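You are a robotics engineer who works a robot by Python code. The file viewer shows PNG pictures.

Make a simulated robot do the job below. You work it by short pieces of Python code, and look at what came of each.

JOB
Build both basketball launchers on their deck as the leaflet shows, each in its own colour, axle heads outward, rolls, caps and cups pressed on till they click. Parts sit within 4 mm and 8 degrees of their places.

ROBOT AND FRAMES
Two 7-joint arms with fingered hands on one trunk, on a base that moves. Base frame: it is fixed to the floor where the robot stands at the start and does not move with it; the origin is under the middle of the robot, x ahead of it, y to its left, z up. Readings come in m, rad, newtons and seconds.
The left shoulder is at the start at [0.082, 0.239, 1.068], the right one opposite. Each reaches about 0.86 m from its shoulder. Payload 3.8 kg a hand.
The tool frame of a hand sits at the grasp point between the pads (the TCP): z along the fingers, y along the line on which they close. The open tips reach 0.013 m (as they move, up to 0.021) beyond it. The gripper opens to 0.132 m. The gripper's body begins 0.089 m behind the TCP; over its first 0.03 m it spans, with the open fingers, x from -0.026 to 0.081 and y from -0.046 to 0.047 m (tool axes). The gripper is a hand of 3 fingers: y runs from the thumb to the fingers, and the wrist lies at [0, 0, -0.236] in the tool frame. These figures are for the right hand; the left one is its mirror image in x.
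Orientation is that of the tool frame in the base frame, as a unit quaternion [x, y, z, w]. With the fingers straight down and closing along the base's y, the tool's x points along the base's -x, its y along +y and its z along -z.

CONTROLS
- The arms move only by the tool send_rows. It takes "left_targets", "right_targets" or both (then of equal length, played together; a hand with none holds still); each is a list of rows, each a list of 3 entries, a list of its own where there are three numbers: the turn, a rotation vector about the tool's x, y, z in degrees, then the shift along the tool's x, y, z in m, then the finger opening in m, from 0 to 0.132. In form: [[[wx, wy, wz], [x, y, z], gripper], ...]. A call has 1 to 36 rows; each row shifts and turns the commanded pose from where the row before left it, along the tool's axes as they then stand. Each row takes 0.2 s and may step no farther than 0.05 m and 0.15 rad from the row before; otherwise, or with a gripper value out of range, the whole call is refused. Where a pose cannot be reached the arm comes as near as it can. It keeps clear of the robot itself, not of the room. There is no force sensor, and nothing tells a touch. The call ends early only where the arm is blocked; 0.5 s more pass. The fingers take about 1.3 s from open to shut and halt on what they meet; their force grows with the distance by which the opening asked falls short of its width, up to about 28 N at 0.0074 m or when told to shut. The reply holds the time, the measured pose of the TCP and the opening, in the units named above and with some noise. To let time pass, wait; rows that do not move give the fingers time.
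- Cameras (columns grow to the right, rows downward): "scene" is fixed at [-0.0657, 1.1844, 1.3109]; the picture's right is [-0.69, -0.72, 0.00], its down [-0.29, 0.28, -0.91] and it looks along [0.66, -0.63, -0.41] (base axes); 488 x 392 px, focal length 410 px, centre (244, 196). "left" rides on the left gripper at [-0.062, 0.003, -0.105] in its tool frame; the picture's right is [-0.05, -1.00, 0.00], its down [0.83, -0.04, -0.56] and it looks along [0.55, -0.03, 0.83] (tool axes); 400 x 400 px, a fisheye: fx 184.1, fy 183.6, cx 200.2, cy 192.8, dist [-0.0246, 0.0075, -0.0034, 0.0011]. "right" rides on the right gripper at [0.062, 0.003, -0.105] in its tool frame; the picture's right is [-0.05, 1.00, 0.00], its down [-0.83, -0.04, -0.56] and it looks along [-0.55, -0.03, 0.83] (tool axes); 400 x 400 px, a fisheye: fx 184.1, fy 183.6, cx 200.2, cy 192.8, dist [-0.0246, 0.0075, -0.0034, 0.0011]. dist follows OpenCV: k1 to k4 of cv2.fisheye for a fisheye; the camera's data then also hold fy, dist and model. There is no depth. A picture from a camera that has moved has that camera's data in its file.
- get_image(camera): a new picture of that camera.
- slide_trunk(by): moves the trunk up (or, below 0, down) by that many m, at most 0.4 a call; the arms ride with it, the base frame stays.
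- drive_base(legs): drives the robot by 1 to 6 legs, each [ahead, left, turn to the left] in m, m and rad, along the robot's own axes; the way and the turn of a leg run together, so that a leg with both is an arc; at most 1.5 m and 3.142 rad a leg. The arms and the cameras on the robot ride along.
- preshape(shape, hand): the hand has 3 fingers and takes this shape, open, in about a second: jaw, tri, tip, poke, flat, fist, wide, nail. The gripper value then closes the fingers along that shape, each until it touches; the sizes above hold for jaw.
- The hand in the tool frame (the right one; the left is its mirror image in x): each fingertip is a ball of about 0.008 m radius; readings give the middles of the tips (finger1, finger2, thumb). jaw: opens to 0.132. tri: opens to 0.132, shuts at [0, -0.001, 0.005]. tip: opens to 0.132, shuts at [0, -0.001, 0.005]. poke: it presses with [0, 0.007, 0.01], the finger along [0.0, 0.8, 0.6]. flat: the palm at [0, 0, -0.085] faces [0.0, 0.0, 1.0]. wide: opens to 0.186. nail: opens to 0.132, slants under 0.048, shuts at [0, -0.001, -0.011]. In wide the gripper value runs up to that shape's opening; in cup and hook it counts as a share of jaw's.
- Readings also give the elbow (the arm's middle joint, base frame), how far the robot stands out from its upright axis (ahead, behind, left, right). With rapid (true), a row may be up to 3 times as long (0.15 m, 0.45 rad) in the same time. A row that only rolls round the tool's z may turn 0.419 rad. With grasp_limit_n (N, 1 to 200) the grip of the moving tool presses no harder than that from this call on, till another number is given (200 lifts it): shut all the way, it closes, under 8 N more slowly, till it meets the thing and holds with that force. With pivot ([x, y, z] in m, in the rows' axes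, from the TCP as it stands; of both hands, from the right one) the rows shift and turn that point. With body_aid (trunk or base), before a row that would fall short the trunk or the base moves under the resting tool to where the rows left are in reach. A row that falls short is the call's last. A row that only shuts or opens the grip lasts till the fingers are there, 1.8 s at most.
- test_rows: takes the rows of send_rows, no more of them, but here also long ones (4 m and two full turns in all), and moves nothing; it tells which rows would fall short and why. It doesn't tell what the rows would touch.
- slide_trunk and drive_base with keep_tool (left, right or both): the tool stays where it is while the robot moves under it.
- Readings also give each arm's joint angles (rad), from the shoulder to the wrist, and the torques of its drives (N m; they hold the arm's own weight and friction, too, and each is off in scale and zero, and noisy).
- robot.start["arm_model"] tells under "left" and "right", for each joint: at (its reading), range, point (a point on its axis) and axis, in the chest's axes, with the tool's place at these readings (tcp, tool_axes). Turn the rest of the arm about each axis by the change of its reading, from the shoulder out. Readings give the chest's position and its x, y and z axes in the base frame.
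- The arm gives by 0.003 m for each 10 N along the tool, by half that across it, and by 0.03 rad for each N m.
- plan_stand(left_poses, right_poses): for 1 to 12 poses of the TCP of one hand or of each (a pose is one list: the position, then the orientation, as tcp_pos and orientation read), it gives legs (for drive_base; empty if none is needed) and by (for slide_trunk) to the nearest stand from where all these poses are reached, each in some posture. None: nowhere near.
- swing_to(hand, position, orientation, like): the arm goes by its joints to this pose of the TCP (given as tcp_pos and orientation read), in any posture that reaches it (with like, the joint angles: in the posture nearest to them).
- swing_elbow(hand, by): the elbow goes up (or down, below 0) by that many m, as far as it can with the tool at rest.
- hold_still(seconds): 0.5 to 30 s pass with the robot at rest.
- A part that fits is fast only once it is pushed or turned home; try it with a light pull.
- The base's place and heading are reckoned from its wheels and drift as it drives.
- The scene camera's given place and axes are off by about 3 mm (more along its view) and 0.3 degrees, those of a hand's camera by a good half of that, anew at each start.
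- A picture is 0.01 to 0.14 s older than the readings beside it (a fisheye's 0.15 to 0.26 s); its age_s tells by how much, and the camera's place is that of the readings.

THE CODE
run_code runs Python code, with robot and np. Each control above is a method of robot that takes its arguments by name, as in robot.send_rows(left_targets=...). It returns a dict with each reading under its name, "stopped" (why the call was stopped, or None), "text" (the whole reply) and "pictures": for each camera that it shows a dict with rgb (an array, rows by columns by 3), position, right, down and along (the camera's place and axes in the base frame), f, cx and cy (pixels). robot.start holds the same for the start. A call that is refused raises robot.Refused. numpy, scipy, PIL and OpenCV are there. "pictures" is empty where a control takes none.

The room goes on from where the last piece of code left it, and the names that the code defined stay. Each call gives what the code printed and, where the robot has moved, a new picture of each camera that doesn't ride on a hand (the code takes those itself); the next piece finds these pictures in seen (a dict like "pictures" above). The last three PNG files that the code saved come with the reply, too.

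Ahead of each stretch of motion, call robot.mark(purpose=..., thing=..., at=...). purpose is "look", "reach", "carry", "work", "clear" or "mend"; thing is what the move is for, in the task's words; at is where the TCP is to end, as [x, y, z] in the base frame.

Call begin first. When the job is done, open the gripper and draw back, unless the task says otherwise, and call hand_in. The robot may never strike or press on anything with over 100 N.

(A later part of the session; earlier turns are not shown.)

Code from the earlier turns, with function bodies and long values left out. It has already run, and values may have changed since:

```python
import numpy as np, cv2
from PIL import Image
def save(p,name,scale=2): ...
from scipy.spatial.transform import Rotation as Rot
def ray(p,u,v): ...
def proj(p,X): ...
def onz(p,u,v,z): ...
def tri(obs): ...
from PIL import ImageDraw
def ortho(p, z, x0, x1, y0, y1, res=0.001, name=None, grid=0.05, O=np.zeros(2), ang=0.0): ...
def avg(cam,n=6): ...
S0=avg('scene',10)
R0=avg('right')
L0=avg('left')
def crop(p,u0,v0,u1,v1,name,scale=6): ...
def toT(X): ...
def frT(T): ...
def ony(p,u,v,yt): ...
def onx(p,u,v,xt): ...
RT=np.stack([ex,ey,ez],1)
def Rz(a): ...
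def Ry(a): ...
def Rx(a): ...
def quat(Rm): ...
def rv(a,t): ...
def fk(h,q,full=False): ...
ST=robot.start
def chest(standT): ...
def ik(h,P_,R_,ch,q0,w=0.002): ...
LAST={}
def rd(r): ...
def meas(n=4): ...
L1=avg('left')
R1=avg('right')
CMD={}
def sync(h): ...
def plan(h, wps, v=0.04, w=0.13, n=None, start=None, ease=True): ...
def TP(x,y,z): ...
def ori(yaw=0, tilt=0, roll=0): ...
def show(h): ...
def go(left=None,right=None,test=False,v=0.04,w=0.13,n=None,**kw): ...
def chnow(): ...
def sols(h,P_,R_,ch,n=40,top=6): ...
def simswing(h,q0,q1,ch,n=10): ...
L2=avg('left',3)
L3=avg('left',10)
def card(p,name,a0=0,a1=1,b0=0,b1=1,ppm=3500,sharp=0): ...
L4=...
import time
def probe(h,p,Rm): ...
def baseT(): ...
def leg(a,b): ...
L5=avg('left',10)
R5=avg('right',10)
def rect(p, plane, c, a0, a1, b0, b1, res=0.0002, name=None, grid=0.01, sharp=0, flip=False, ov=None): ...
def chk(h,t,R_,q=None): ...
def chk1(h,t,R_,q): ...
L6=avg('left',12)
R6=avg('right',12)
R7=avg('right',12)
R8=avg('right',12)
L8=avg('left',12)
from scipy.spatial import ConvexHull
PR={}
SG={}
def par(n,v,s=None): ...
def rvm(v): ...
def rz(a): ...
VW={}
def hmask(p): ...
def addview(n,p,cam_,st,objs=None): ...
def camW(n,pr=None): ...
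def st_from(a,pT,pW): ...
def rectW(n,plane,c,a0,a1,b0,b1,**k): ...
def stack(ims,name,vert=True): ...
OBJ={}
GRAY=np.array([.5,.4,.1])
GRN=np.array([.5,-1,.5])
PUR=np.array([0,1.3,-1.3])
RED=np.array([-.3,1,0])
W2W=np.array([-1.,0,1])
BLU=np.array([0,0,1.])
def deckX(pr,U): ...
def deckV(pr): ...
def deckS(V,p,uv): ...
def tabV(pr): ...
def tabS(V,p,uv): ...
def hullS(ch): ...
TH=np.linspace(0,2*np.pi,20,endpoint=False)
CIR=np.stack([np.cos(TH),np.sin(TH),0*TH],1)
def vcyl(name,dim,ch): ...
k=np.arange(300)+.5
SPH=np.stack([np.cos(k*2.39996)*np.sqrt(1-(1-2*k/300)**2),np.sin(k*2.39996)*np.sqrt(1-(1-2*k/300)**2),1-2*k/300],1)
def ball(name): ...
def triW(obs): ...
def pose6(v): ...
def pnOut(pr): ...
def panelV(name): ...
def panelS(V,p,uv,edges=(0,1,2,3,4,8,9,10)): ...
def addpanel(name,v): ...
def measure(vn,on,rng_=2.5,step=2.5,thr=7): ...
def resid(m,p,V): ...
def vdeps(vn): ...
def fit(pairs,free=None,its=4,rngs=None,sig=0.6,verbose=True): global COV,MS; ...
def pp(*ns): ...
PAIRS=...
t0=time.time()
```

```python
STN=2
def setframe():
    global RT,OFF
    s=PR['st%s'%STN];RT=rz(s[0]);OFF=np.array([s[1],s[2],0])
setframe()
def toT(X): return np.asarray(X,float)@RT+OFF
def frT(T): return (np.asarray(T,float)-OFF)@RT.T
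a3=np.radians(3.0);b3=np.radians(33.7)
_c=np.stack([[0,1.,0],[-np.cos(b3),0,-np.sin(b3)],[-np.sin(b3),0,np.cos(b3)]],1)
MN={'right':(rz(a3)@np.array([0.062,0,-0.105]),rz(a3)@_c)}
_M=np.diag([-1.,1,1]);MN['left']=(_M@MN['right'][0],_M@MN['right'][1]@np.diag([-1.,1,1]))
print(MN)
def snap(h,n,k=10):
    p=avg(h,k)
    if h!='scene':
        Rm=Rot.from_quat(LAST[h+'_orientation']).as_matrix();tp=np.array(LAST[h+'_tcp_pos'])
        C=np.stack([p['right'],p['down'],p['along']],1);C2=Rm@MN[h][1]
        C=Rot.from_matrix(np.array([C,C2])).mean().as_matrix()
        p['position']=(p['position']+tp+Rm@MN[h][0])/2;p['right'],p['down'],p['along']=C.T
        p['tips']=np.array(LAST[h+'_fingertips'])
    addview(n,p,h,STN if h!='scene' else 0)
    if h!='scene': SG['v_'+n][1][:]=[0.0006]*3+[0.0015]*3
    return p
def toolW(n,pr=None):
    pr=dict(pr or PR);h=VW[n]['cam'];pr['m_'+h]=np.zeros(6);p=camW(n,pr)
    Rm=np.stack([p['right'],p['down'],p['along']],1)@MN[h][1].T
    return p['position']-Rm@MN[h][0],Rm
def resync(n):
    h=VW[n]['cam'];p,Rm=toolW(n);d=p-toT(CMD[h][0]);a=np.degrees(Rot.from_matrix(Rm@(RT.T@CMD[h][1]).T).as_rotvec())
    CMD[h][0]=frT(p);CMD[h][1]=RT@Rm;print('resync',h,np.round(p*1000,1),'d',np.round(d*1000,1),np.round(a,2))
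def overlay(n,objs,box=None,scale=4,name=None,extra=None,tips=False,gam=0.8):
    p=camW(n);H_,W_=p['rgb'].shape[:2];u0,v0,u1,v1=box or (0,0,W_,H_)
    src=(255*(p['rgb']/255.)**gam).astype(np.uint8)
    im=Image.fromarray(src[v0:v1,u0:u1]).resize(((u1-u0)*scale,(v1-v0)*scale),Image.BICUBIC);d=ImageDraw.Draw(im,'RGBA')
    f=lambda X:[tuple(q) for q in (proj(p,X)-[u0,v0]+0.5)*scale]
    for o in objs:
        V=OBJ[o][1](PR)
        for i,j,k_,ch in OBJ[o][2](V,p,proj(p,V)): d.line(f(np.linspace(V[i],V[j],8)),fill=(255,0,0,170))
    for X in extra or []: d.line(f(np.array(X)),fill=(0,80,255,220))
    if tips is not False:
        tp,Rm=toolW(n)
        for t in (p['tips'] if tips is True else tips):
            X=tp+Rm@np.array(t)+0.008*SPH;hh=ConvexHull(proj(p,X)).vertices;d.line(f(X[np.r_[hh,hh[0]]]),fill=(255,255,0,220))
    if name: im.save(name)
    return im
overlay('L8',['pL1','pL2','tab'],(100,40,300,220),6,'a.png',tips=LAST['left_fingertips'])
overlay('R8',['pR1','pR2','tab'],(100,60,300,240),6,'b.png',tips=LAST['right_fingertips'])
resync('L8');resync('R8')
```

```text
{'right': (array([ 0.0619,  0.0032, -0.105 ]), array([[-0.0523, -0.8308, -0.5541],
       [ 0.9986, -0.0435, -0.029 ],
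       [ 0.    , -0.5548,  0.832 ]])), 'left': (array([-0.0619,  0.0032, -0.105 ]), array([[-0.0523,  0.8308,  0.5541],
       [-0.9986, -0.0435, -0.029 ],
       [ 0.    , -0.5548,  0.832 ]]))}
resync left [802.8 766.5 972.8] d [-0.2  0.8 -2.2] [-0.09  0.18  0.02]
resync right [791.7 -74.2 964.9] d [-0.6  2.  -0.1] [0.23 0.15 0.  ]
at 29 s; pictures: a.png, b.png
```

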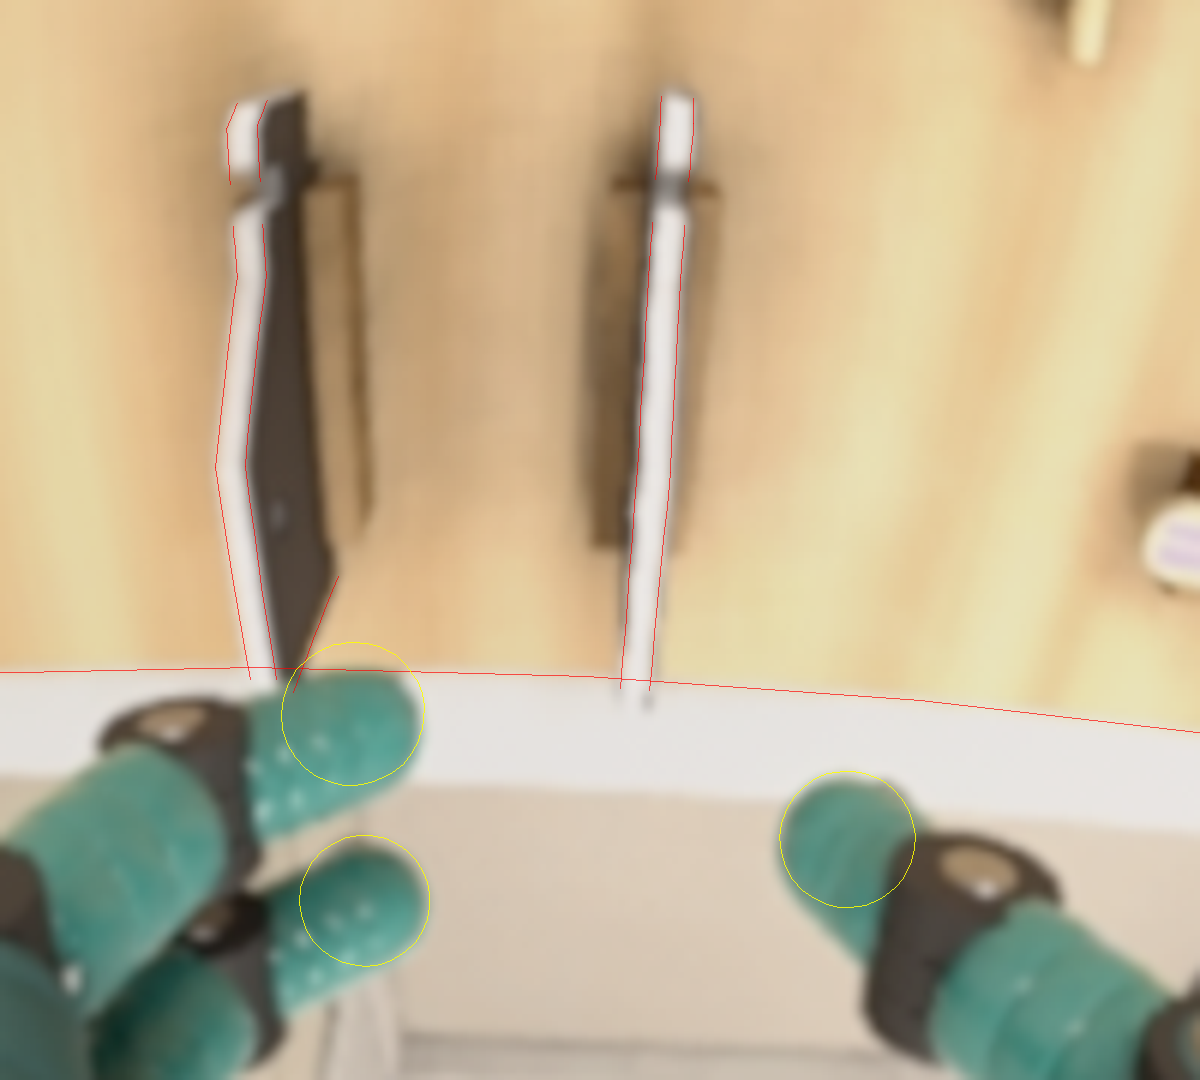

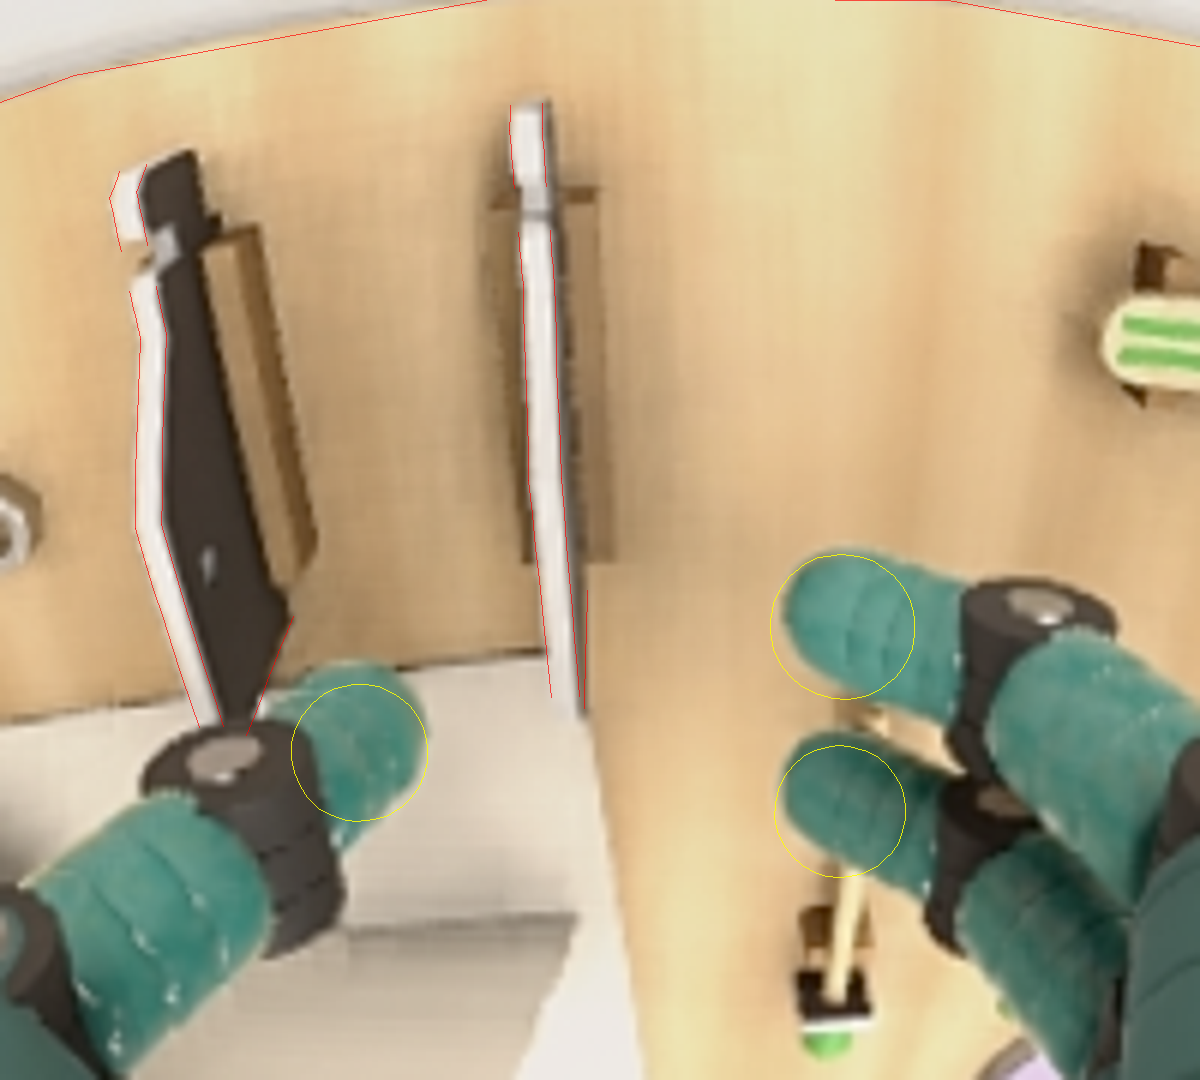

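```python
_camW0=camW
for h in('left','right','scene'): par('b_'+h,np.zeros(3),0.001 if h!='scene' else 1e-6)
def camW(n,pr=None):
    pr=pr or PR;q=_camW0(n,pr);q['position']=q['position']+pr['b_'+VW[n]['cam']];return q
def vdeps(vn): v=VW[vn];return ['m_'+v['cam'],'k_'+v['cam'],'b_'+v['cam'],'v_'+vn,'st%s'%v['st']]
par('tipg',[0.0075,0.0,0.0075,0.0],0.001)
def addtips(n,tips,which=(0,1,2)):
    names=[]
    for i in which:
        t=np.array(tips[i],float);nm=f'tip{i}_{n}';par(nm,t,0.0004)
        w=abs(t[1]);ang=np.interp(w,[0.01,0.025,0.075],[65,58,10] if i<2 else [52,45,10]);d=np.array([0,-np.sign(t[1])*np.sin(np.radians(ang)),np.cos(np.radians(ang))])
        def V(pr,nm=nm,d=d,i=i):
            tp,Rm=toolW(n,pr);g=pr['tipg'][(0 if i<2 else 2):];c=pr[nm]+g[1]*d
            return tp+np.vstack([c+g[0]*SPH,c+0.004*d,c])@Rm.T
        def S_(V,p,uv):
            h=ConvexHull(uv[:-2]).vertices;dd=uv[-2]-uv[-1];dd/=np.linalg.norm(dd);out=[]
            for a in range(len(h)):
                m=(uv[h[a]]+uv[h[(a+1)%len(h)]])/2-uv[-1]
                if m@dd/np.linalg.norm(m)>0.15: out.append((h[a],h[(a+1)%len(h)],len(V)-1,np.array([1.,0,0])))
            return out
        OBJ[nm]=([nm,'tipg']+vdeps(n)[2:],V,S_);names.append((n,nm))
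    return names
_measure0=measure
def measure(vn,on,rng_=2.5,**k):
    if on.startswith('tip'):
        m=VW[vn]['mask'];VW[vn]['mask']=np.zeros_like(m)
        try: return _measure0(vn,on,max(rng_,3),**k)
        finally: VW[vn]['mask']=m
    return _measure0(vn,on,rng_,**k)
TIPS=addtips('L8',LAST['left_fingertips'])+addtips('R8',LAST['right_fingertips'])+addtips('L6',[[-0.0122,0.0262,0.0042],[0.0115,0.026,0.0039],[0.0004,-0.0218,0.0017]])+addtips('R6',[[0.0117,0.0256,0.004],[-0.0123,0.0269,0.0033],[0.0002,-0.0244,0.0023]])+addtips('L0',ST['left_fingertips'],(0,2))+addtips('R0',ST['right_fingertips'],(0,2))
PR['m_left'][1]=0.0007;PR['m_right'][1]=-0.0007
fit(TIPS,free=lambda n:n[:3]=='tip' or n[:2]=='m_',its=2,rngs=[4,3],verbose=False)
fit(PAIRS+TIPS,its=4,rngs=[4,3,2,1.5])
pp(*[n for n in PR if not n.startswith('v_')])
overlay('L8',['pL1','pL2','tab'],(100,40,300,220),6,'a.png',tips=LAST['left_fingertips'])
overlay('R8',['pR1','pR2','tab'],(100,60,300,240),6,'b.png',tips=LAST['right_fingertips']);
```

```text
S0 deck:47/0.07 tab:43/0.17 ball1:36/0.13 capG:22/0.23 capP:24/0.21 rollG:26/0.21 rollP:26/0.19 cupG:24/0.18 cupP:22/0.14 pL1:43/0.27 | dv [-0. -0.  0.  0.  0. -0.]
L0 deck:57/0.08 cupG:22/0.28 tip0_L0:18/0.12 tip2_L0:18/0.40 | dv [-0.  -0.1  0.1  0.1  0.1 -0.4]
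R0 deck:28/0.08 tab:52/0.09 ball1:21/0.09 tip0_R0:17/0.13 tip2_R0:17/0.17 | dv [ 0.1  0.1 -0.7  0.1  0.8 -0.2]
L1 deck:132/0.13 tab:45/0.16 ball1:39/0.15 capP:22/0.21 rollG:24/0.24 cupG:22/0.34 cupP:22/0.33 | dv [-0.2  0.3  0.4 -0.3  0.9  2.3]
R1 deck:47/0.08 tab:59/0.11 cupP:22/0.17 rollP:24/0.17 pR1:33/0.34 | dv [ 0.3  0.2 -0.1 -1.  -0.1  0.5]
L2 deck:101/0.14 tab:128/0.16 ball1:27/0.15 ball2:37/0.14 capG:22/0.37 rollP:22/0.22 cupP:22/0.25 | dv [-0.4  0.5  0.6  2.1 -0.4  0.4]
L3 tab:75/0.17 ball2:37/0.17 capG:22/0.26 | dv [-0.6  0.5  0.3 -0.2  0.7 -0.4]
L4 tab:75/0.20 ball2:39/0.18 capG:22/0.19 rollP:24/0.21 cupP:22/0.36 pL1:21/0.39 pL2:24/0.38 | dv [ 0.9 -1.6  0.7 -1.1 -0.8 -0.9]
L5 tab:85/0.18 capG:22/0.36 capP:22/0.20 rollG:24/0.31 rollP:24/0.16 cupG:16/0.52 cupP:22/0.25 pL1:45/0.15 pL2:46/0.09 | dv [ 0.4 -0.7 -1.2  0.8 -1.8 -0.7]
R5 deck:160/0.09 tab:74/0.13 ball1:38/0.13 capG:22/0.19 rollP:24/0.21 cupG:22/0.21 cupP:22/0.24 | dv [-0.  -0.7  0.1 -0.6 -0.8  0.1]
L6 tab:42/0.18 rollG:15/0.21 pL1:68/0.17 pL2:73/0.14 tip0_L6:18/0.22 tip1_L6:18/0.39 tip2_L6:4/1.83 | dv [-1.5  0.7  0.4  1.8  0.9  3.5]
L8 tab:43/0.18 rollG:15/0.24 pL1:68/0.18 pL2:72/0.11 tip0_L8:17/0.59 tip1_L8:18/0.44 tip2_L8:15/0.14 | dv [ 1.3  0.7 -0.3  0.6  0.1 -0.9]
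R6 tab:27/0.13 tip0_R6:15/2.36 tip1_R6:16/1.32 tip2_R6:11/2.47 | dv [-0.1  0.9 -0.5  1.5  0.7  0.3]
R7 deck:51/0.11 tab:30/0.12 pR1:40/0.11 pR2:44/0.08 | dv [ 1.  -0.2  0.2  1.8  0.8 -0.6]
R8 tab:51/0.16 pR1:75/0.17 pR2:66/0.10 tip0_R8:15/0.15 tip1_R8:16/0.30 tip2_R8:19/0.20 | dv [-1.1 -0.8 -0.1 -2.   1.3  0.1]
m_left [ 0.1  1.3 -1.5 -0.   2.9 -1.3] +- [0.3 0.3 0.6 1.8 1.9 1.2]
k_left [  -0.7   99.  -212.4] +- [  0.8 317.6 258.5]
m_right [ 0.2  0.4 -2.5 -2.4  3.   1.2] +- [0.3 0.3 0.6 1.8 2.1 1.3]
k_right [   0.2   -2.4 -261.3] +- [  0.8 342.6 303.9]
m_scene [ 1.1  0.1 -1.  -1.3  0.3 -0.2] +- [2.  1.4 2.1 1.4 2.1 1.2]
k_scene [ -0.1  -9.5 -18. ] +- [  1.  392.9 394.3]
st2 [291.6  -3.6  -7. ] +- [1.6 1.1 1.4]
st0 [273.2  -0.8 -10.4] +- [2.2 1.3 1.6]
st1 [279.9   0.7  -8.8] +- [1.7 1.1 1.5]
zt [860.8] +- [0.9]
zd [869.8] +- [1.]
deck [520. 290.   0.] +- [0. 0. 0.]
dk [157.4  53.2  79.8 121.8 151. ] +- [ 0.3  0.4  0.4  0.3 10. ]
tab [ 496.1 1036.3 -154.1  827.4   -0.2] +- [0.3 0.7 0.7 0.8 1.2]
ball1 [808.9 522.4] +- [0.5 0.5]
ball2 [1020.5  296.5] +- [0.7 0.6]
capG [983.  456.5] +- [0.7 0.6]
capP [764.1 600.5] +- [0.6 0.6]
rollG [767.8 642.2] +- [0.6 0.6]
rollP [876.9 482.4] +- [0.6 0.5]
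cupG [525.4 585. ] +- [0.5 0.5]
cupP [828.6 463. ] +- [0.6 0.5]
rball [11.3] +- [0.1]
dcap [ 9.5 13.3] +- [0.2 0.4]
droll [ 7.2 20.2] +- [0.1 0.4]
dcup [14.4 11.4] +- [0.2 0.4]
pn [101.1  47.8  40.1   8.5  48.4  73.1  28.5  81.5  88.5  15.   97.8  22.9   4.7] +- [0.7 1.2 1.4 1.3 0.8 0.8 1.2 2.  2.  2.  1.4 1.8 0.1]
pL1 [  796.8   797.5   868.5    -9.8     0.  -1569.2] +- [ 1.1  0.9  1.5 12.9  2.9  4.9]
pL2 [  859.4   797.3   869.1    -1.1     0.3 -1571.7] +- [0.9 1.  1.5 9.5 2.9 3.6]
pR1 [  797.7   -35.    866.9   -14.2    -0.1 -1566.2] +- [ 0.9  1.   1.7 10.2  3.   3.9]
pR2 [  859.9   -34.6   868.7    -5.4     0.2 -1569.2] +- [ 1.2  1.   1.8 15.6  3.   5.8]
b_left [-0.   0.8  1.4] +- [0.8 0.8 0.8]
b_right [ 0.1 -0.8 -1.5] +- [0.8 0.8 0.8]
b_scene [-0. -0.  0.] +- [0. 0. 0.]
tipg [ 7.2 -1.7  8.1 -0.4] +- [0.1 0.4 0.2 0.5]
tip0_L8 [-12.1  26.9   4.3] +- [0.3 0.3 0.4]
tip1_L8 [11.9 26.9  4.8] +- [0.3 0.2 0.4]
tip2_L8 [  0.4 -28.7   3.8] +- [0.3 0.3 0.4]
tip0_R8 [12.2 26.8  4.5] +- [0.3 0.2 0.4]
tip1_R8 [-11.9  27.6   4.9] +- [0.3 0.3 0.4]
tip2_R8 [ -0.5 -28.2   4. ] +- [0.3 0.3 0.4]
tip0_L6 [-12.   27.4   3.9] +- [0.2 0.2 0.4]
tip1_L6 [11.2 27.3  3.9] +- [0.3 0.2 0.4]
tip2_L6 [  0.4 -21.8   1.7] +- [0.3 0.4 0.4]
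tip0_R6 [11.5 26.3  3.8] +- [0.3 0.4 0.4]
tip1_R6 [-11.9  27.5   3.4] +- [0.3 0.3 0.4]
tip2_R6 [  0.2 -24.5   2.3] +- [0.3 0.4 0.4]
tip0_L0 [-11.4  73.8   5.6] +- [0.3 0.3 0.4]
tip2_L0 [ -0.  -75.3   3.7] +- [0.3 0.3 0.4]
tip0_R0 [12.4 74.8  5.1] +- [0.3 0.3 0.4]
tip2_R0 [  0.  -75.4   4. ] +- [0.3 0.3 0.4]
at 29 s; pictures: a.png, b.png
```

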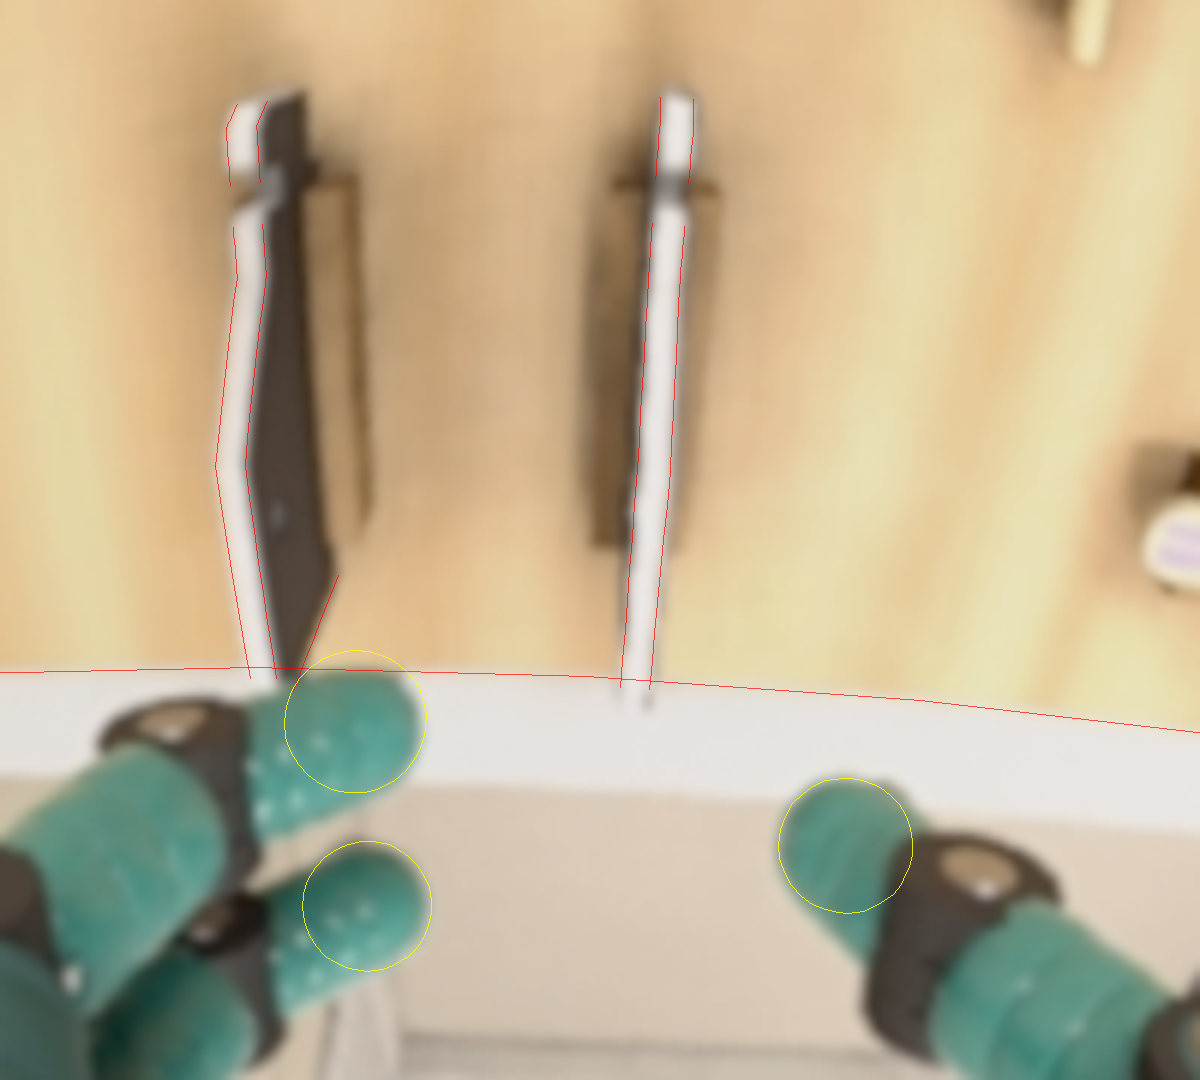

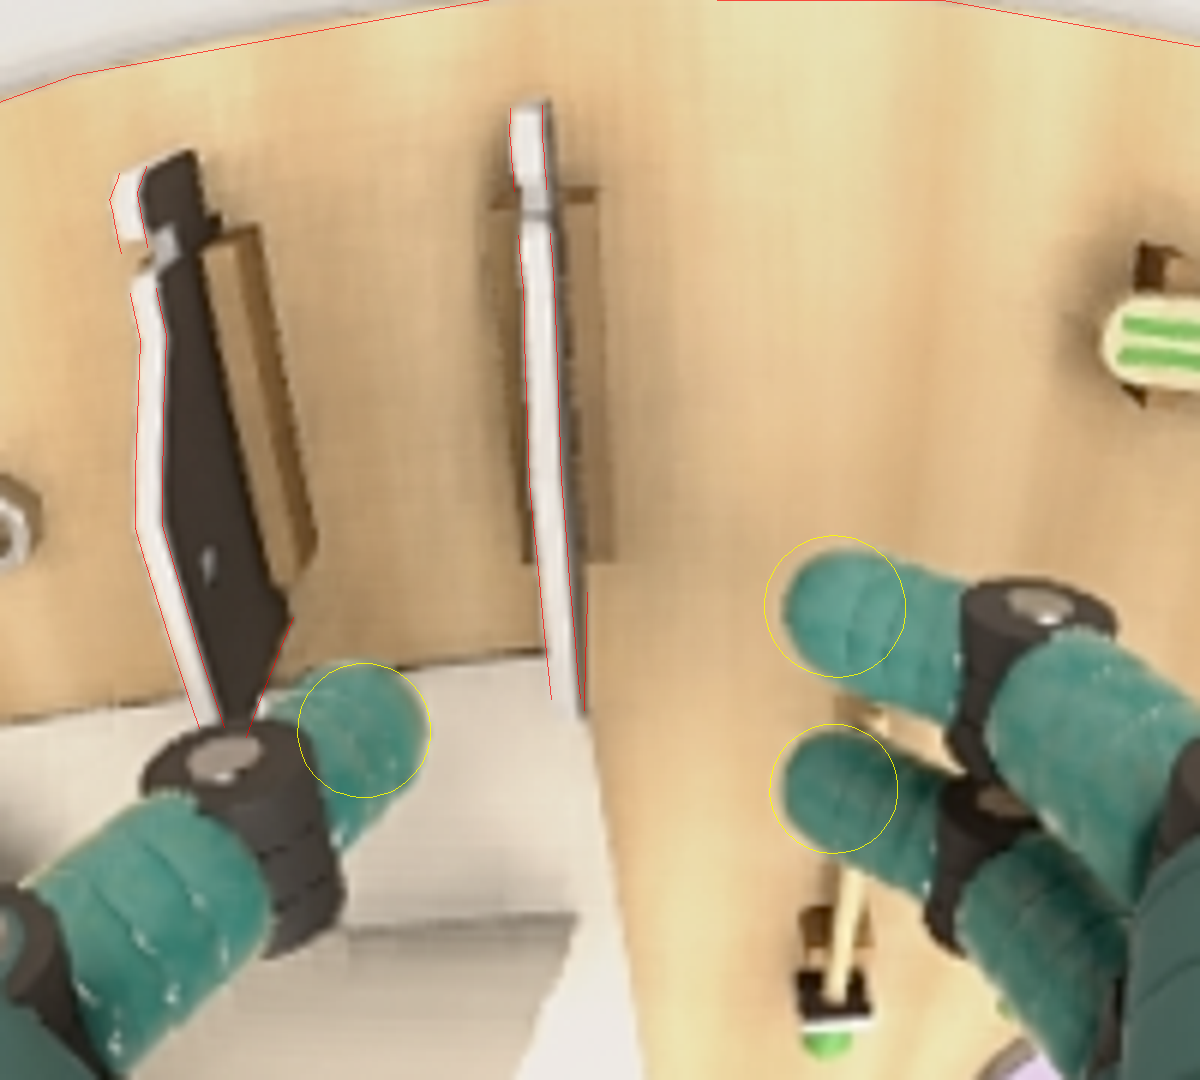

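```python
TIPS=[x for x in TIPS if x[0] not in('L6','R6')]
PAIRS=[x for x in PAIRS if x[0]!='L6']
for n in('pL1','pL2','pR1','pR2'): SG[n][0][3:5]=0;SG[n][1][3]=0.01
fit(PAIRS+TIPS,its=2,rngs=[2,1.5],verbose=False);pp('st2','zt','zd','pn','pL1','pL2','pR1','pR2','m_left','m_right','b_left','b_right')
setframe();resync('L8');resync('R8')
def tipgoal(c,Rm,off=(0,-0.0005,0.0045)):
    # base pose that puts the tool point off at c (deck frame)
    return frT(np.asarray(c,float))-Rm@np.array(off)
def pngrasp(n,Rm,a=0.046,b=0.024,up=0):
    c,Q=pose6(PR[n]);return tipgoal(c+Q@[a,0,b]+[0,0,up],Rm)
RL=ori(-90,0,15);RR_=ori(90,0,8)
WL=[(pngrasp('pL1',RL,up=0.035),RL,0.03),(pngrasp('pL1',RL),RL,0.03)]
WR=[(pngrasp('pR1',RR_,up=0.035),RR_,0.03),(pngrasp('pR1',RR_),RR_,0.03)]
r=go(left=WL,right=WR,test=True,v=0.025)
if 'every row' in r['text']:
    robot.mark(purpose='reach',thing='side panels',at=WL[-1][0].tolist())
    go(left=WL,right=WR,v=0.025)
    _avg0=avg
    def avg(cam,n=6):
        for _ in range(2): robot.get_image(camera=cam)
        return _avg0(cam,n)
    snap('left','L9');snap('right','R9')
    stack([overlay('L9',['pL1','pL2'],(60,40,340,260),4,tips=True),overlay('R9',['pR1','pR2'],(60,40,340,260),4,tips=True)],'a.png')
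```

```text
st2 [292.2  -3.7  -7.2] +- [1.6 1.1 1.4]
zt [860.] +- [0.9]
zd [868.9] +- [1.]
pn [101.1  47.7  40.1   8.4  48.4  73.2  28.4  81.5  88.5  15.   97.7  22.8   4.7] +- [0.7 1.2 1.4 1.3 0.8 0.8 1.2 2.  2.  2.  1.5 1.8 0.1]
pL1 [  797.1   797.5   867.7    -2.2     0.  -1570.2] +- [0.9 0.9 1.5 8.6 2.9 4.4]
pL2 [  859.3   797.4   868.4    -1.1     0.1 -1570.4] +- [0.9 1.  1.5 7.6 2.9 3.8]
pR1 [  798.    -34.9   866.2    -6.5    -0.  -1567.6] +- [0.9 1.  1.7 7.4 3.  3.9]
pR2 [  860.    -34.7   868.     -1.2     0.2 -1570.4] +- [1.1 1.  1.8 8.8 3.  5.6]
m_left [-0.5  0.9 -0.8  0.4  2.8 -0.8] +- [0.3 0.3 0.6 1.9 1.9 1.3]
m_right [ 0.2 -0.1 -1.5 -2.2  3.   1. ] +- [0.4 0.3 0.6 1.8 2.1 1.3]
b_left [0.  0.5 1.4] +- [0.8 0.8 0.8]
b_right [ 0.1 -0.5 -1.4] +- [0.8 0.8 0.8]
resync left [802.3 767.8 974.6] d [-0.8  1.5  1.8] [0.09 0.   0.08]
resync right [791.5 -75.2 963.6] d [ 0.1 -0.8 -1.3] [-0.01 -0.01  0.02]
5 rows: every row is in reach
left fingertips at the last pose, as now bent (base frame): [[0.581, 0.952, 0.888], [0.575, 0.974, 0.894], [0.523, 0.946, 0.892]]
right fingertips at the last pose, as now bent (base frame): [[0.766, 0.14, 0.889], [0.759, 0.162, 0.893], [0.818, 0.167, 0.892]]
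left T [0.8008 0.7471 0.8964] err mm [ 3.1 -3.3  0.4] rot err [-0.15 -0.14  0.06] grip 0.0292 q [1.983, 1.381, -1.504, 1.388, -1.583, 1.597, -2.688] elbow [0.5174 0.7857 1.144 ]
right T [ 0.7986 -0.0833  0.8967] err mm [ 0.8 -1.7  2. ] rot err [-0.34 -0.3  -0.13] grip 0.0286 q [1.833, 1.382, -1.285, 1.223, -1.306, 1.545, 0.257] elbow [ 0.5007 -0.16    1.1209]
at 31 s; pictures: scene, a.png
```

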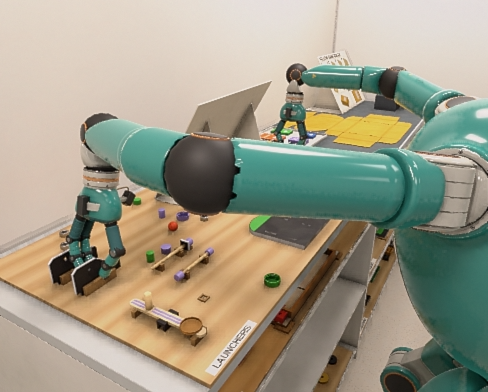

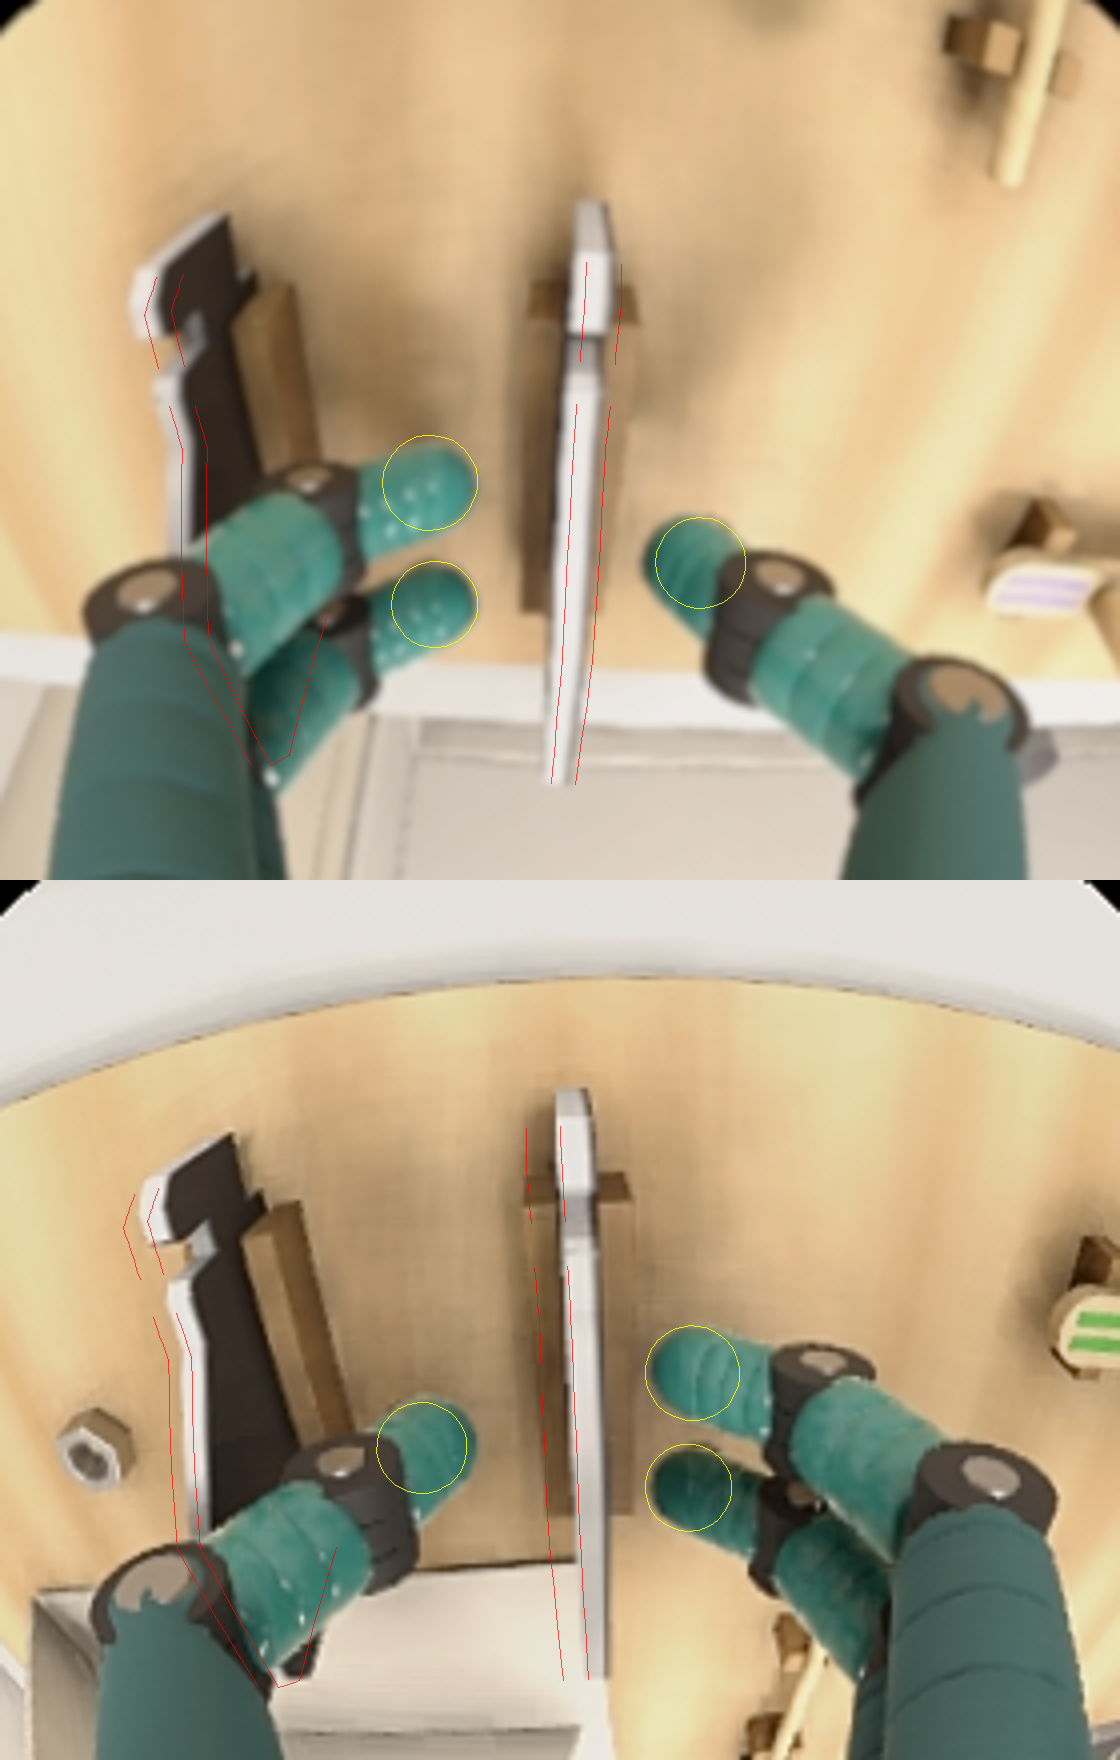

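```python
for h,n in(('left','L9'),('right','R9')):
    r=robot.get_image(camera=h);p=r['pictures'][h];print(r['taken'],p['age_s'])
    C=np.stack([p['right'],p['down'],p['along']],1);Rm=C@MN[h][1].T
    print(h,'from cam',toT(p['position']-Rm@MN[h][0]),'reading',toT(LAST[h+'_tcp_pos']),'cmd',toT(CMD[h][0]),'snap',toolW(n)[0])
    cp,cr=chnow();print('  fk',toT(cp+cr@fk(h,LAST[h+'_joint angles'])[0]))
    a=cv2.cvtColor(VW[n]['p']['rgb'],cv2.COLOR_RGB2GRAY)[40:150,110:330].astype(np.float32);b=cv2.cvtColor(p['rgb'],cv2.COLOR_RGB2GRAY)[40:150,110:330].astype(np.float32)
    print(cv2.phaseCorrelate(a,b),np.abs(a-b).mean())
print(LAST['t'],LAST['chest position'],LAST['chest axes'],LAST['robot x, y, heading'])
for n in('L9','R9'): SG['v_'+n][1][:]=[0.003]*3+[0.003]*3
P9=[('L9','pL1'),('L9','pL2'),('L9','tab'),('R9','pR1'),('R9','pR2'),('R9','tab')]
PR['v_L9'][:3]=[-0.0015,0.001,0];PR['v_R9'][:3]=[0.003,0,0]
fit(P9,free=lambda n:n in('v_L9','v_R9'),its=4,rngs=[5,4,2,2])
print(toolW('L9')[0],toolW('R9')[0])
stack([overlay('L9',['pL1','pL2','tab'],(60,40,340,260),4,tips=True),overlay('R9',['pR1','pR2','tab'],(60,40,340,260),4,tips=True)],'a.png')
```

```text
0.173
left from cam [0.7984 0.7466 0.8953] reading [0.8008 0.7471 0.8964] cmd [0.7976 0.7504 0.896 ] snap [0.7996 0.7474 0.8972]
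  fk [0.7994 0.7464 0.8966]
((0.5030605246690243, 0.007755590672232415), 0.9982724244859483) 4.042686
 0.216
right from cam [ 0.7995 -0.0814  0.8954] reading [ 0.7986 -0.0833  0.8967] cmd [ 0.7978 -0.0815  0.8947] snap [ 0.7992 -0.0828  0.8947]
  fk [ 0.7991 -0.083   0.8951]
((0.5083261547949007, -0.00949866818130829), 0.9992908199451588) 4.529711
30.7 [0.1513, 0.3876, 1.075] [[0.8591, 0.2462, -0.4488], [-0.2754, 0.9613, 0.0], [0.4314, 0.1236, 0.8936]] [0.1092, 0.3768, 0.28]
L9 pL1:92/0.32 pL2:41/0.26 tab:27/0.14 | dv [-2.3  2.  -0.6  2.6  3.1  0.6]
R9 pR1:89/0.40 pR2:56/0.22 tab:14/0.43 | dv [ 2.9  3.5 -0.4  2.8  0.1  2.8]
[0.7977 0.7502 0.897 ] [ 0.8028 -0.0801  0.8945]
at 31 s; pictures: a.png
```

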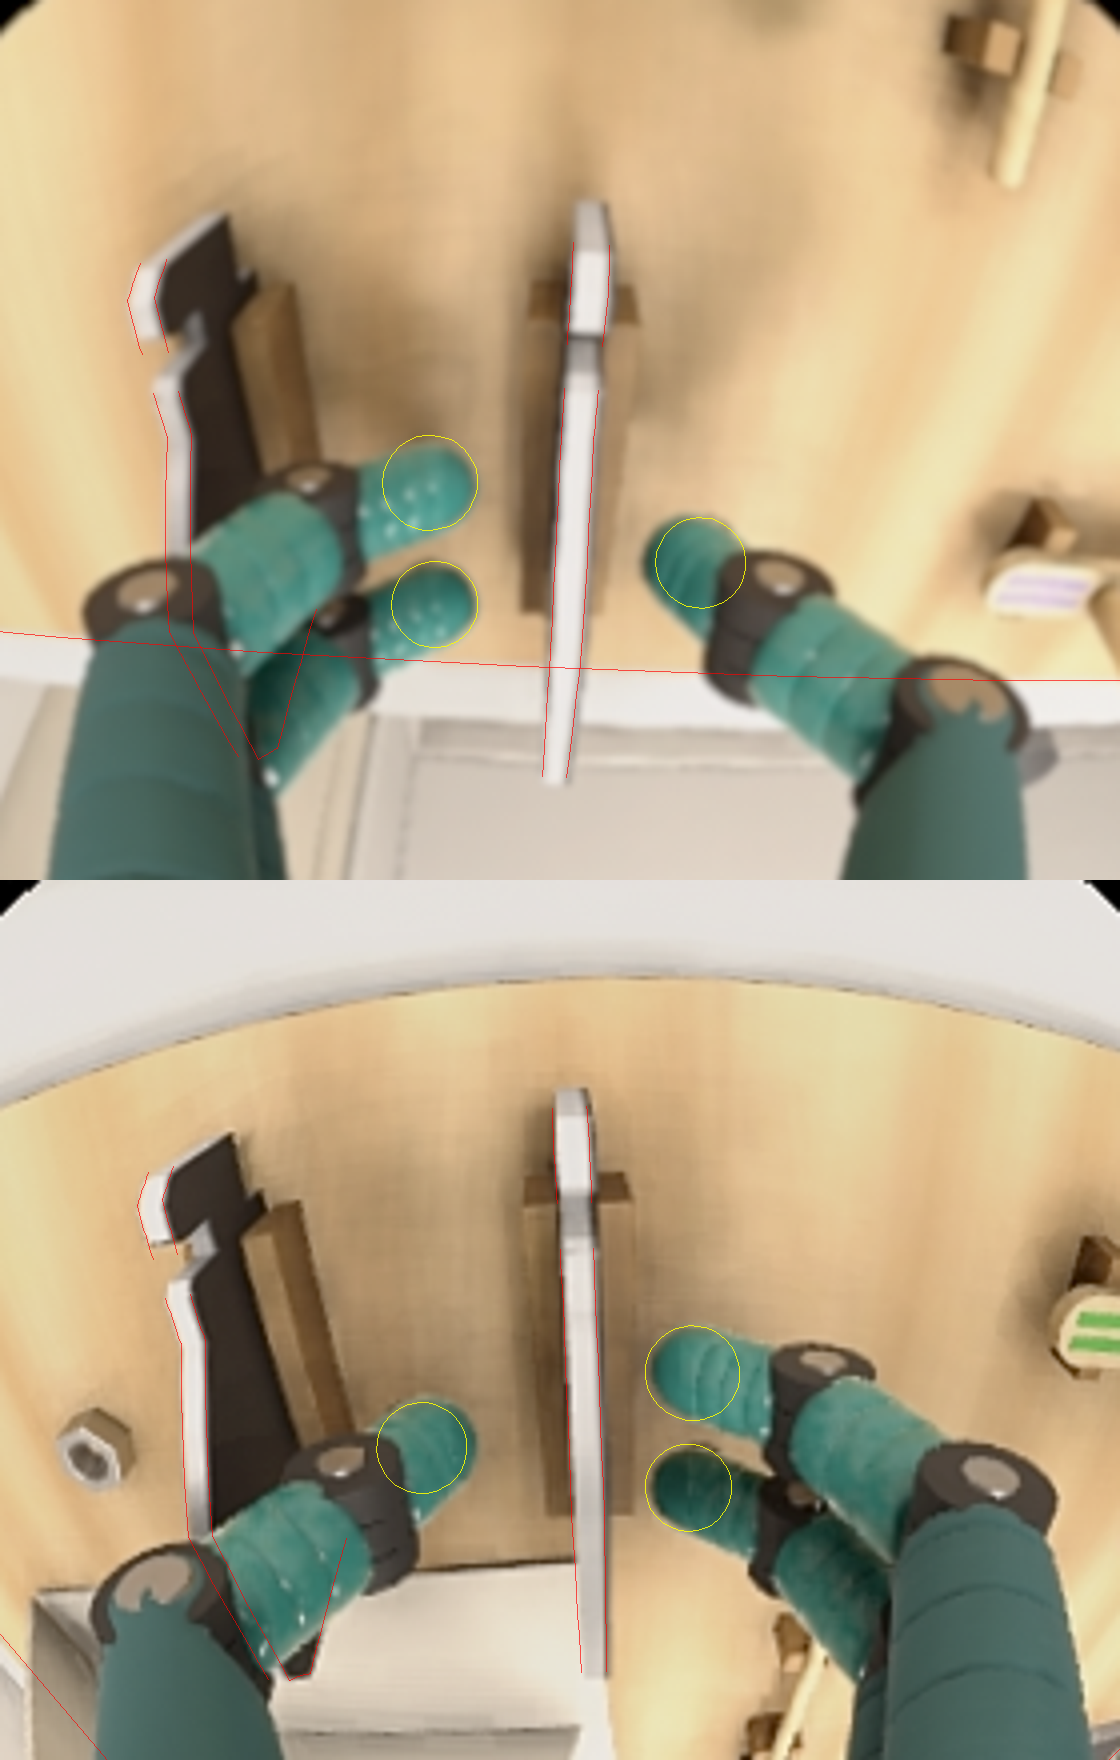

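```python
r=rd(robot.hold_still(seconds=0.7));print(r['t'],LAST['chest position'],LAST['chest axes']);show('left');show('right')
snap('left','L10');snap('right','R10')
for n in('L10','R10'): SG['v_'+n][1][:]=[0.003]*3+[0.003]*3
PR['v_L10'][:3]=[-0.0015,0.001,0];PR['v_R10'][:3]=[0.002,0.002,0]
P10=[(v.replace('9','10'),o) for v,o in P9]
fit(P10,free=lambda n:n in('v_L10','v_R10'),its=4,rngs=[5,4,2,2])
print(toolW('L10')[0],toolW('R10')[0])
for n,m in(('L9','L10'),('R9','R10')):
    a=cv2.cvtColor(VW[n]['p']['rgb'],cv2.COLOR_RGB2GRAY)[40:140,80:330].astype(np.float32);b=cv2.cvtColor(VW[m]['p']['rgb'],cv2.COLOR_RGB2GRAY)[40:140,80:330].astype(np.float32)
    w=np.eye(2,3,dtype=np.float32);print(cv2.findTransformECC(a,b,w,cv2.MOTION_TRANSLATION)[1][:,2],np.abs(a-b).mean())
stack([overlay('L10',['pL1','pL2','tab'],(60,40,340,260),4,tips=True),overlay('R10',['pR1','pR2','tab'],(60,40,340,260),4,tips=True)],'a.png')
```

```text
31.4 [0.1513, 0.3876, 1.075] [[0.8591, 0.2461, -0.4488], [-0.2754, 0.9613, 0.0], [0.4315, 0.1236, 0.8936]]
left T [0.8006 0.7477 0.8963] err mm [ 3.  -2.7  0.3] rot err [-0.15 -0.14  0.06] grip 0.0292 q [1.981, 1.381, -1.504, 1.388, -1.583, 1.597, -2.69] elbow [0.516  0.792  1.1437]
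right T [ 0.7986 -0.0831  0.8965] err mm [ 0.8 -1.5  1.8] rot err [-0.34 -0.3  -0.13] grip 0.0286 q [1.833, 1.382, -1.285, 1.223, -1.306, 1.545, 0.257] elbow [ 0.5007 -0.16    1.1209]
L10 pL1:92/0.37 pL2:37/0.21 tab:26/0.18 | dv [-1.9  1.8 -1.1  2.2  3.6  0.2]
R10 pR1:88/0.46 pR2:55/0.22 tab:12/0.35 | dv [ 3.   3.3 -2.5  3.5 -0.3  2.6]
[0.7979 0.7505 0.8963] [ 0.8028 -0.0801  0.8923]
[0.252  0.3785] 3.04244
[-0.4911  0.5576] 3.7484
at 31 s; pictures: scene, a.png
```

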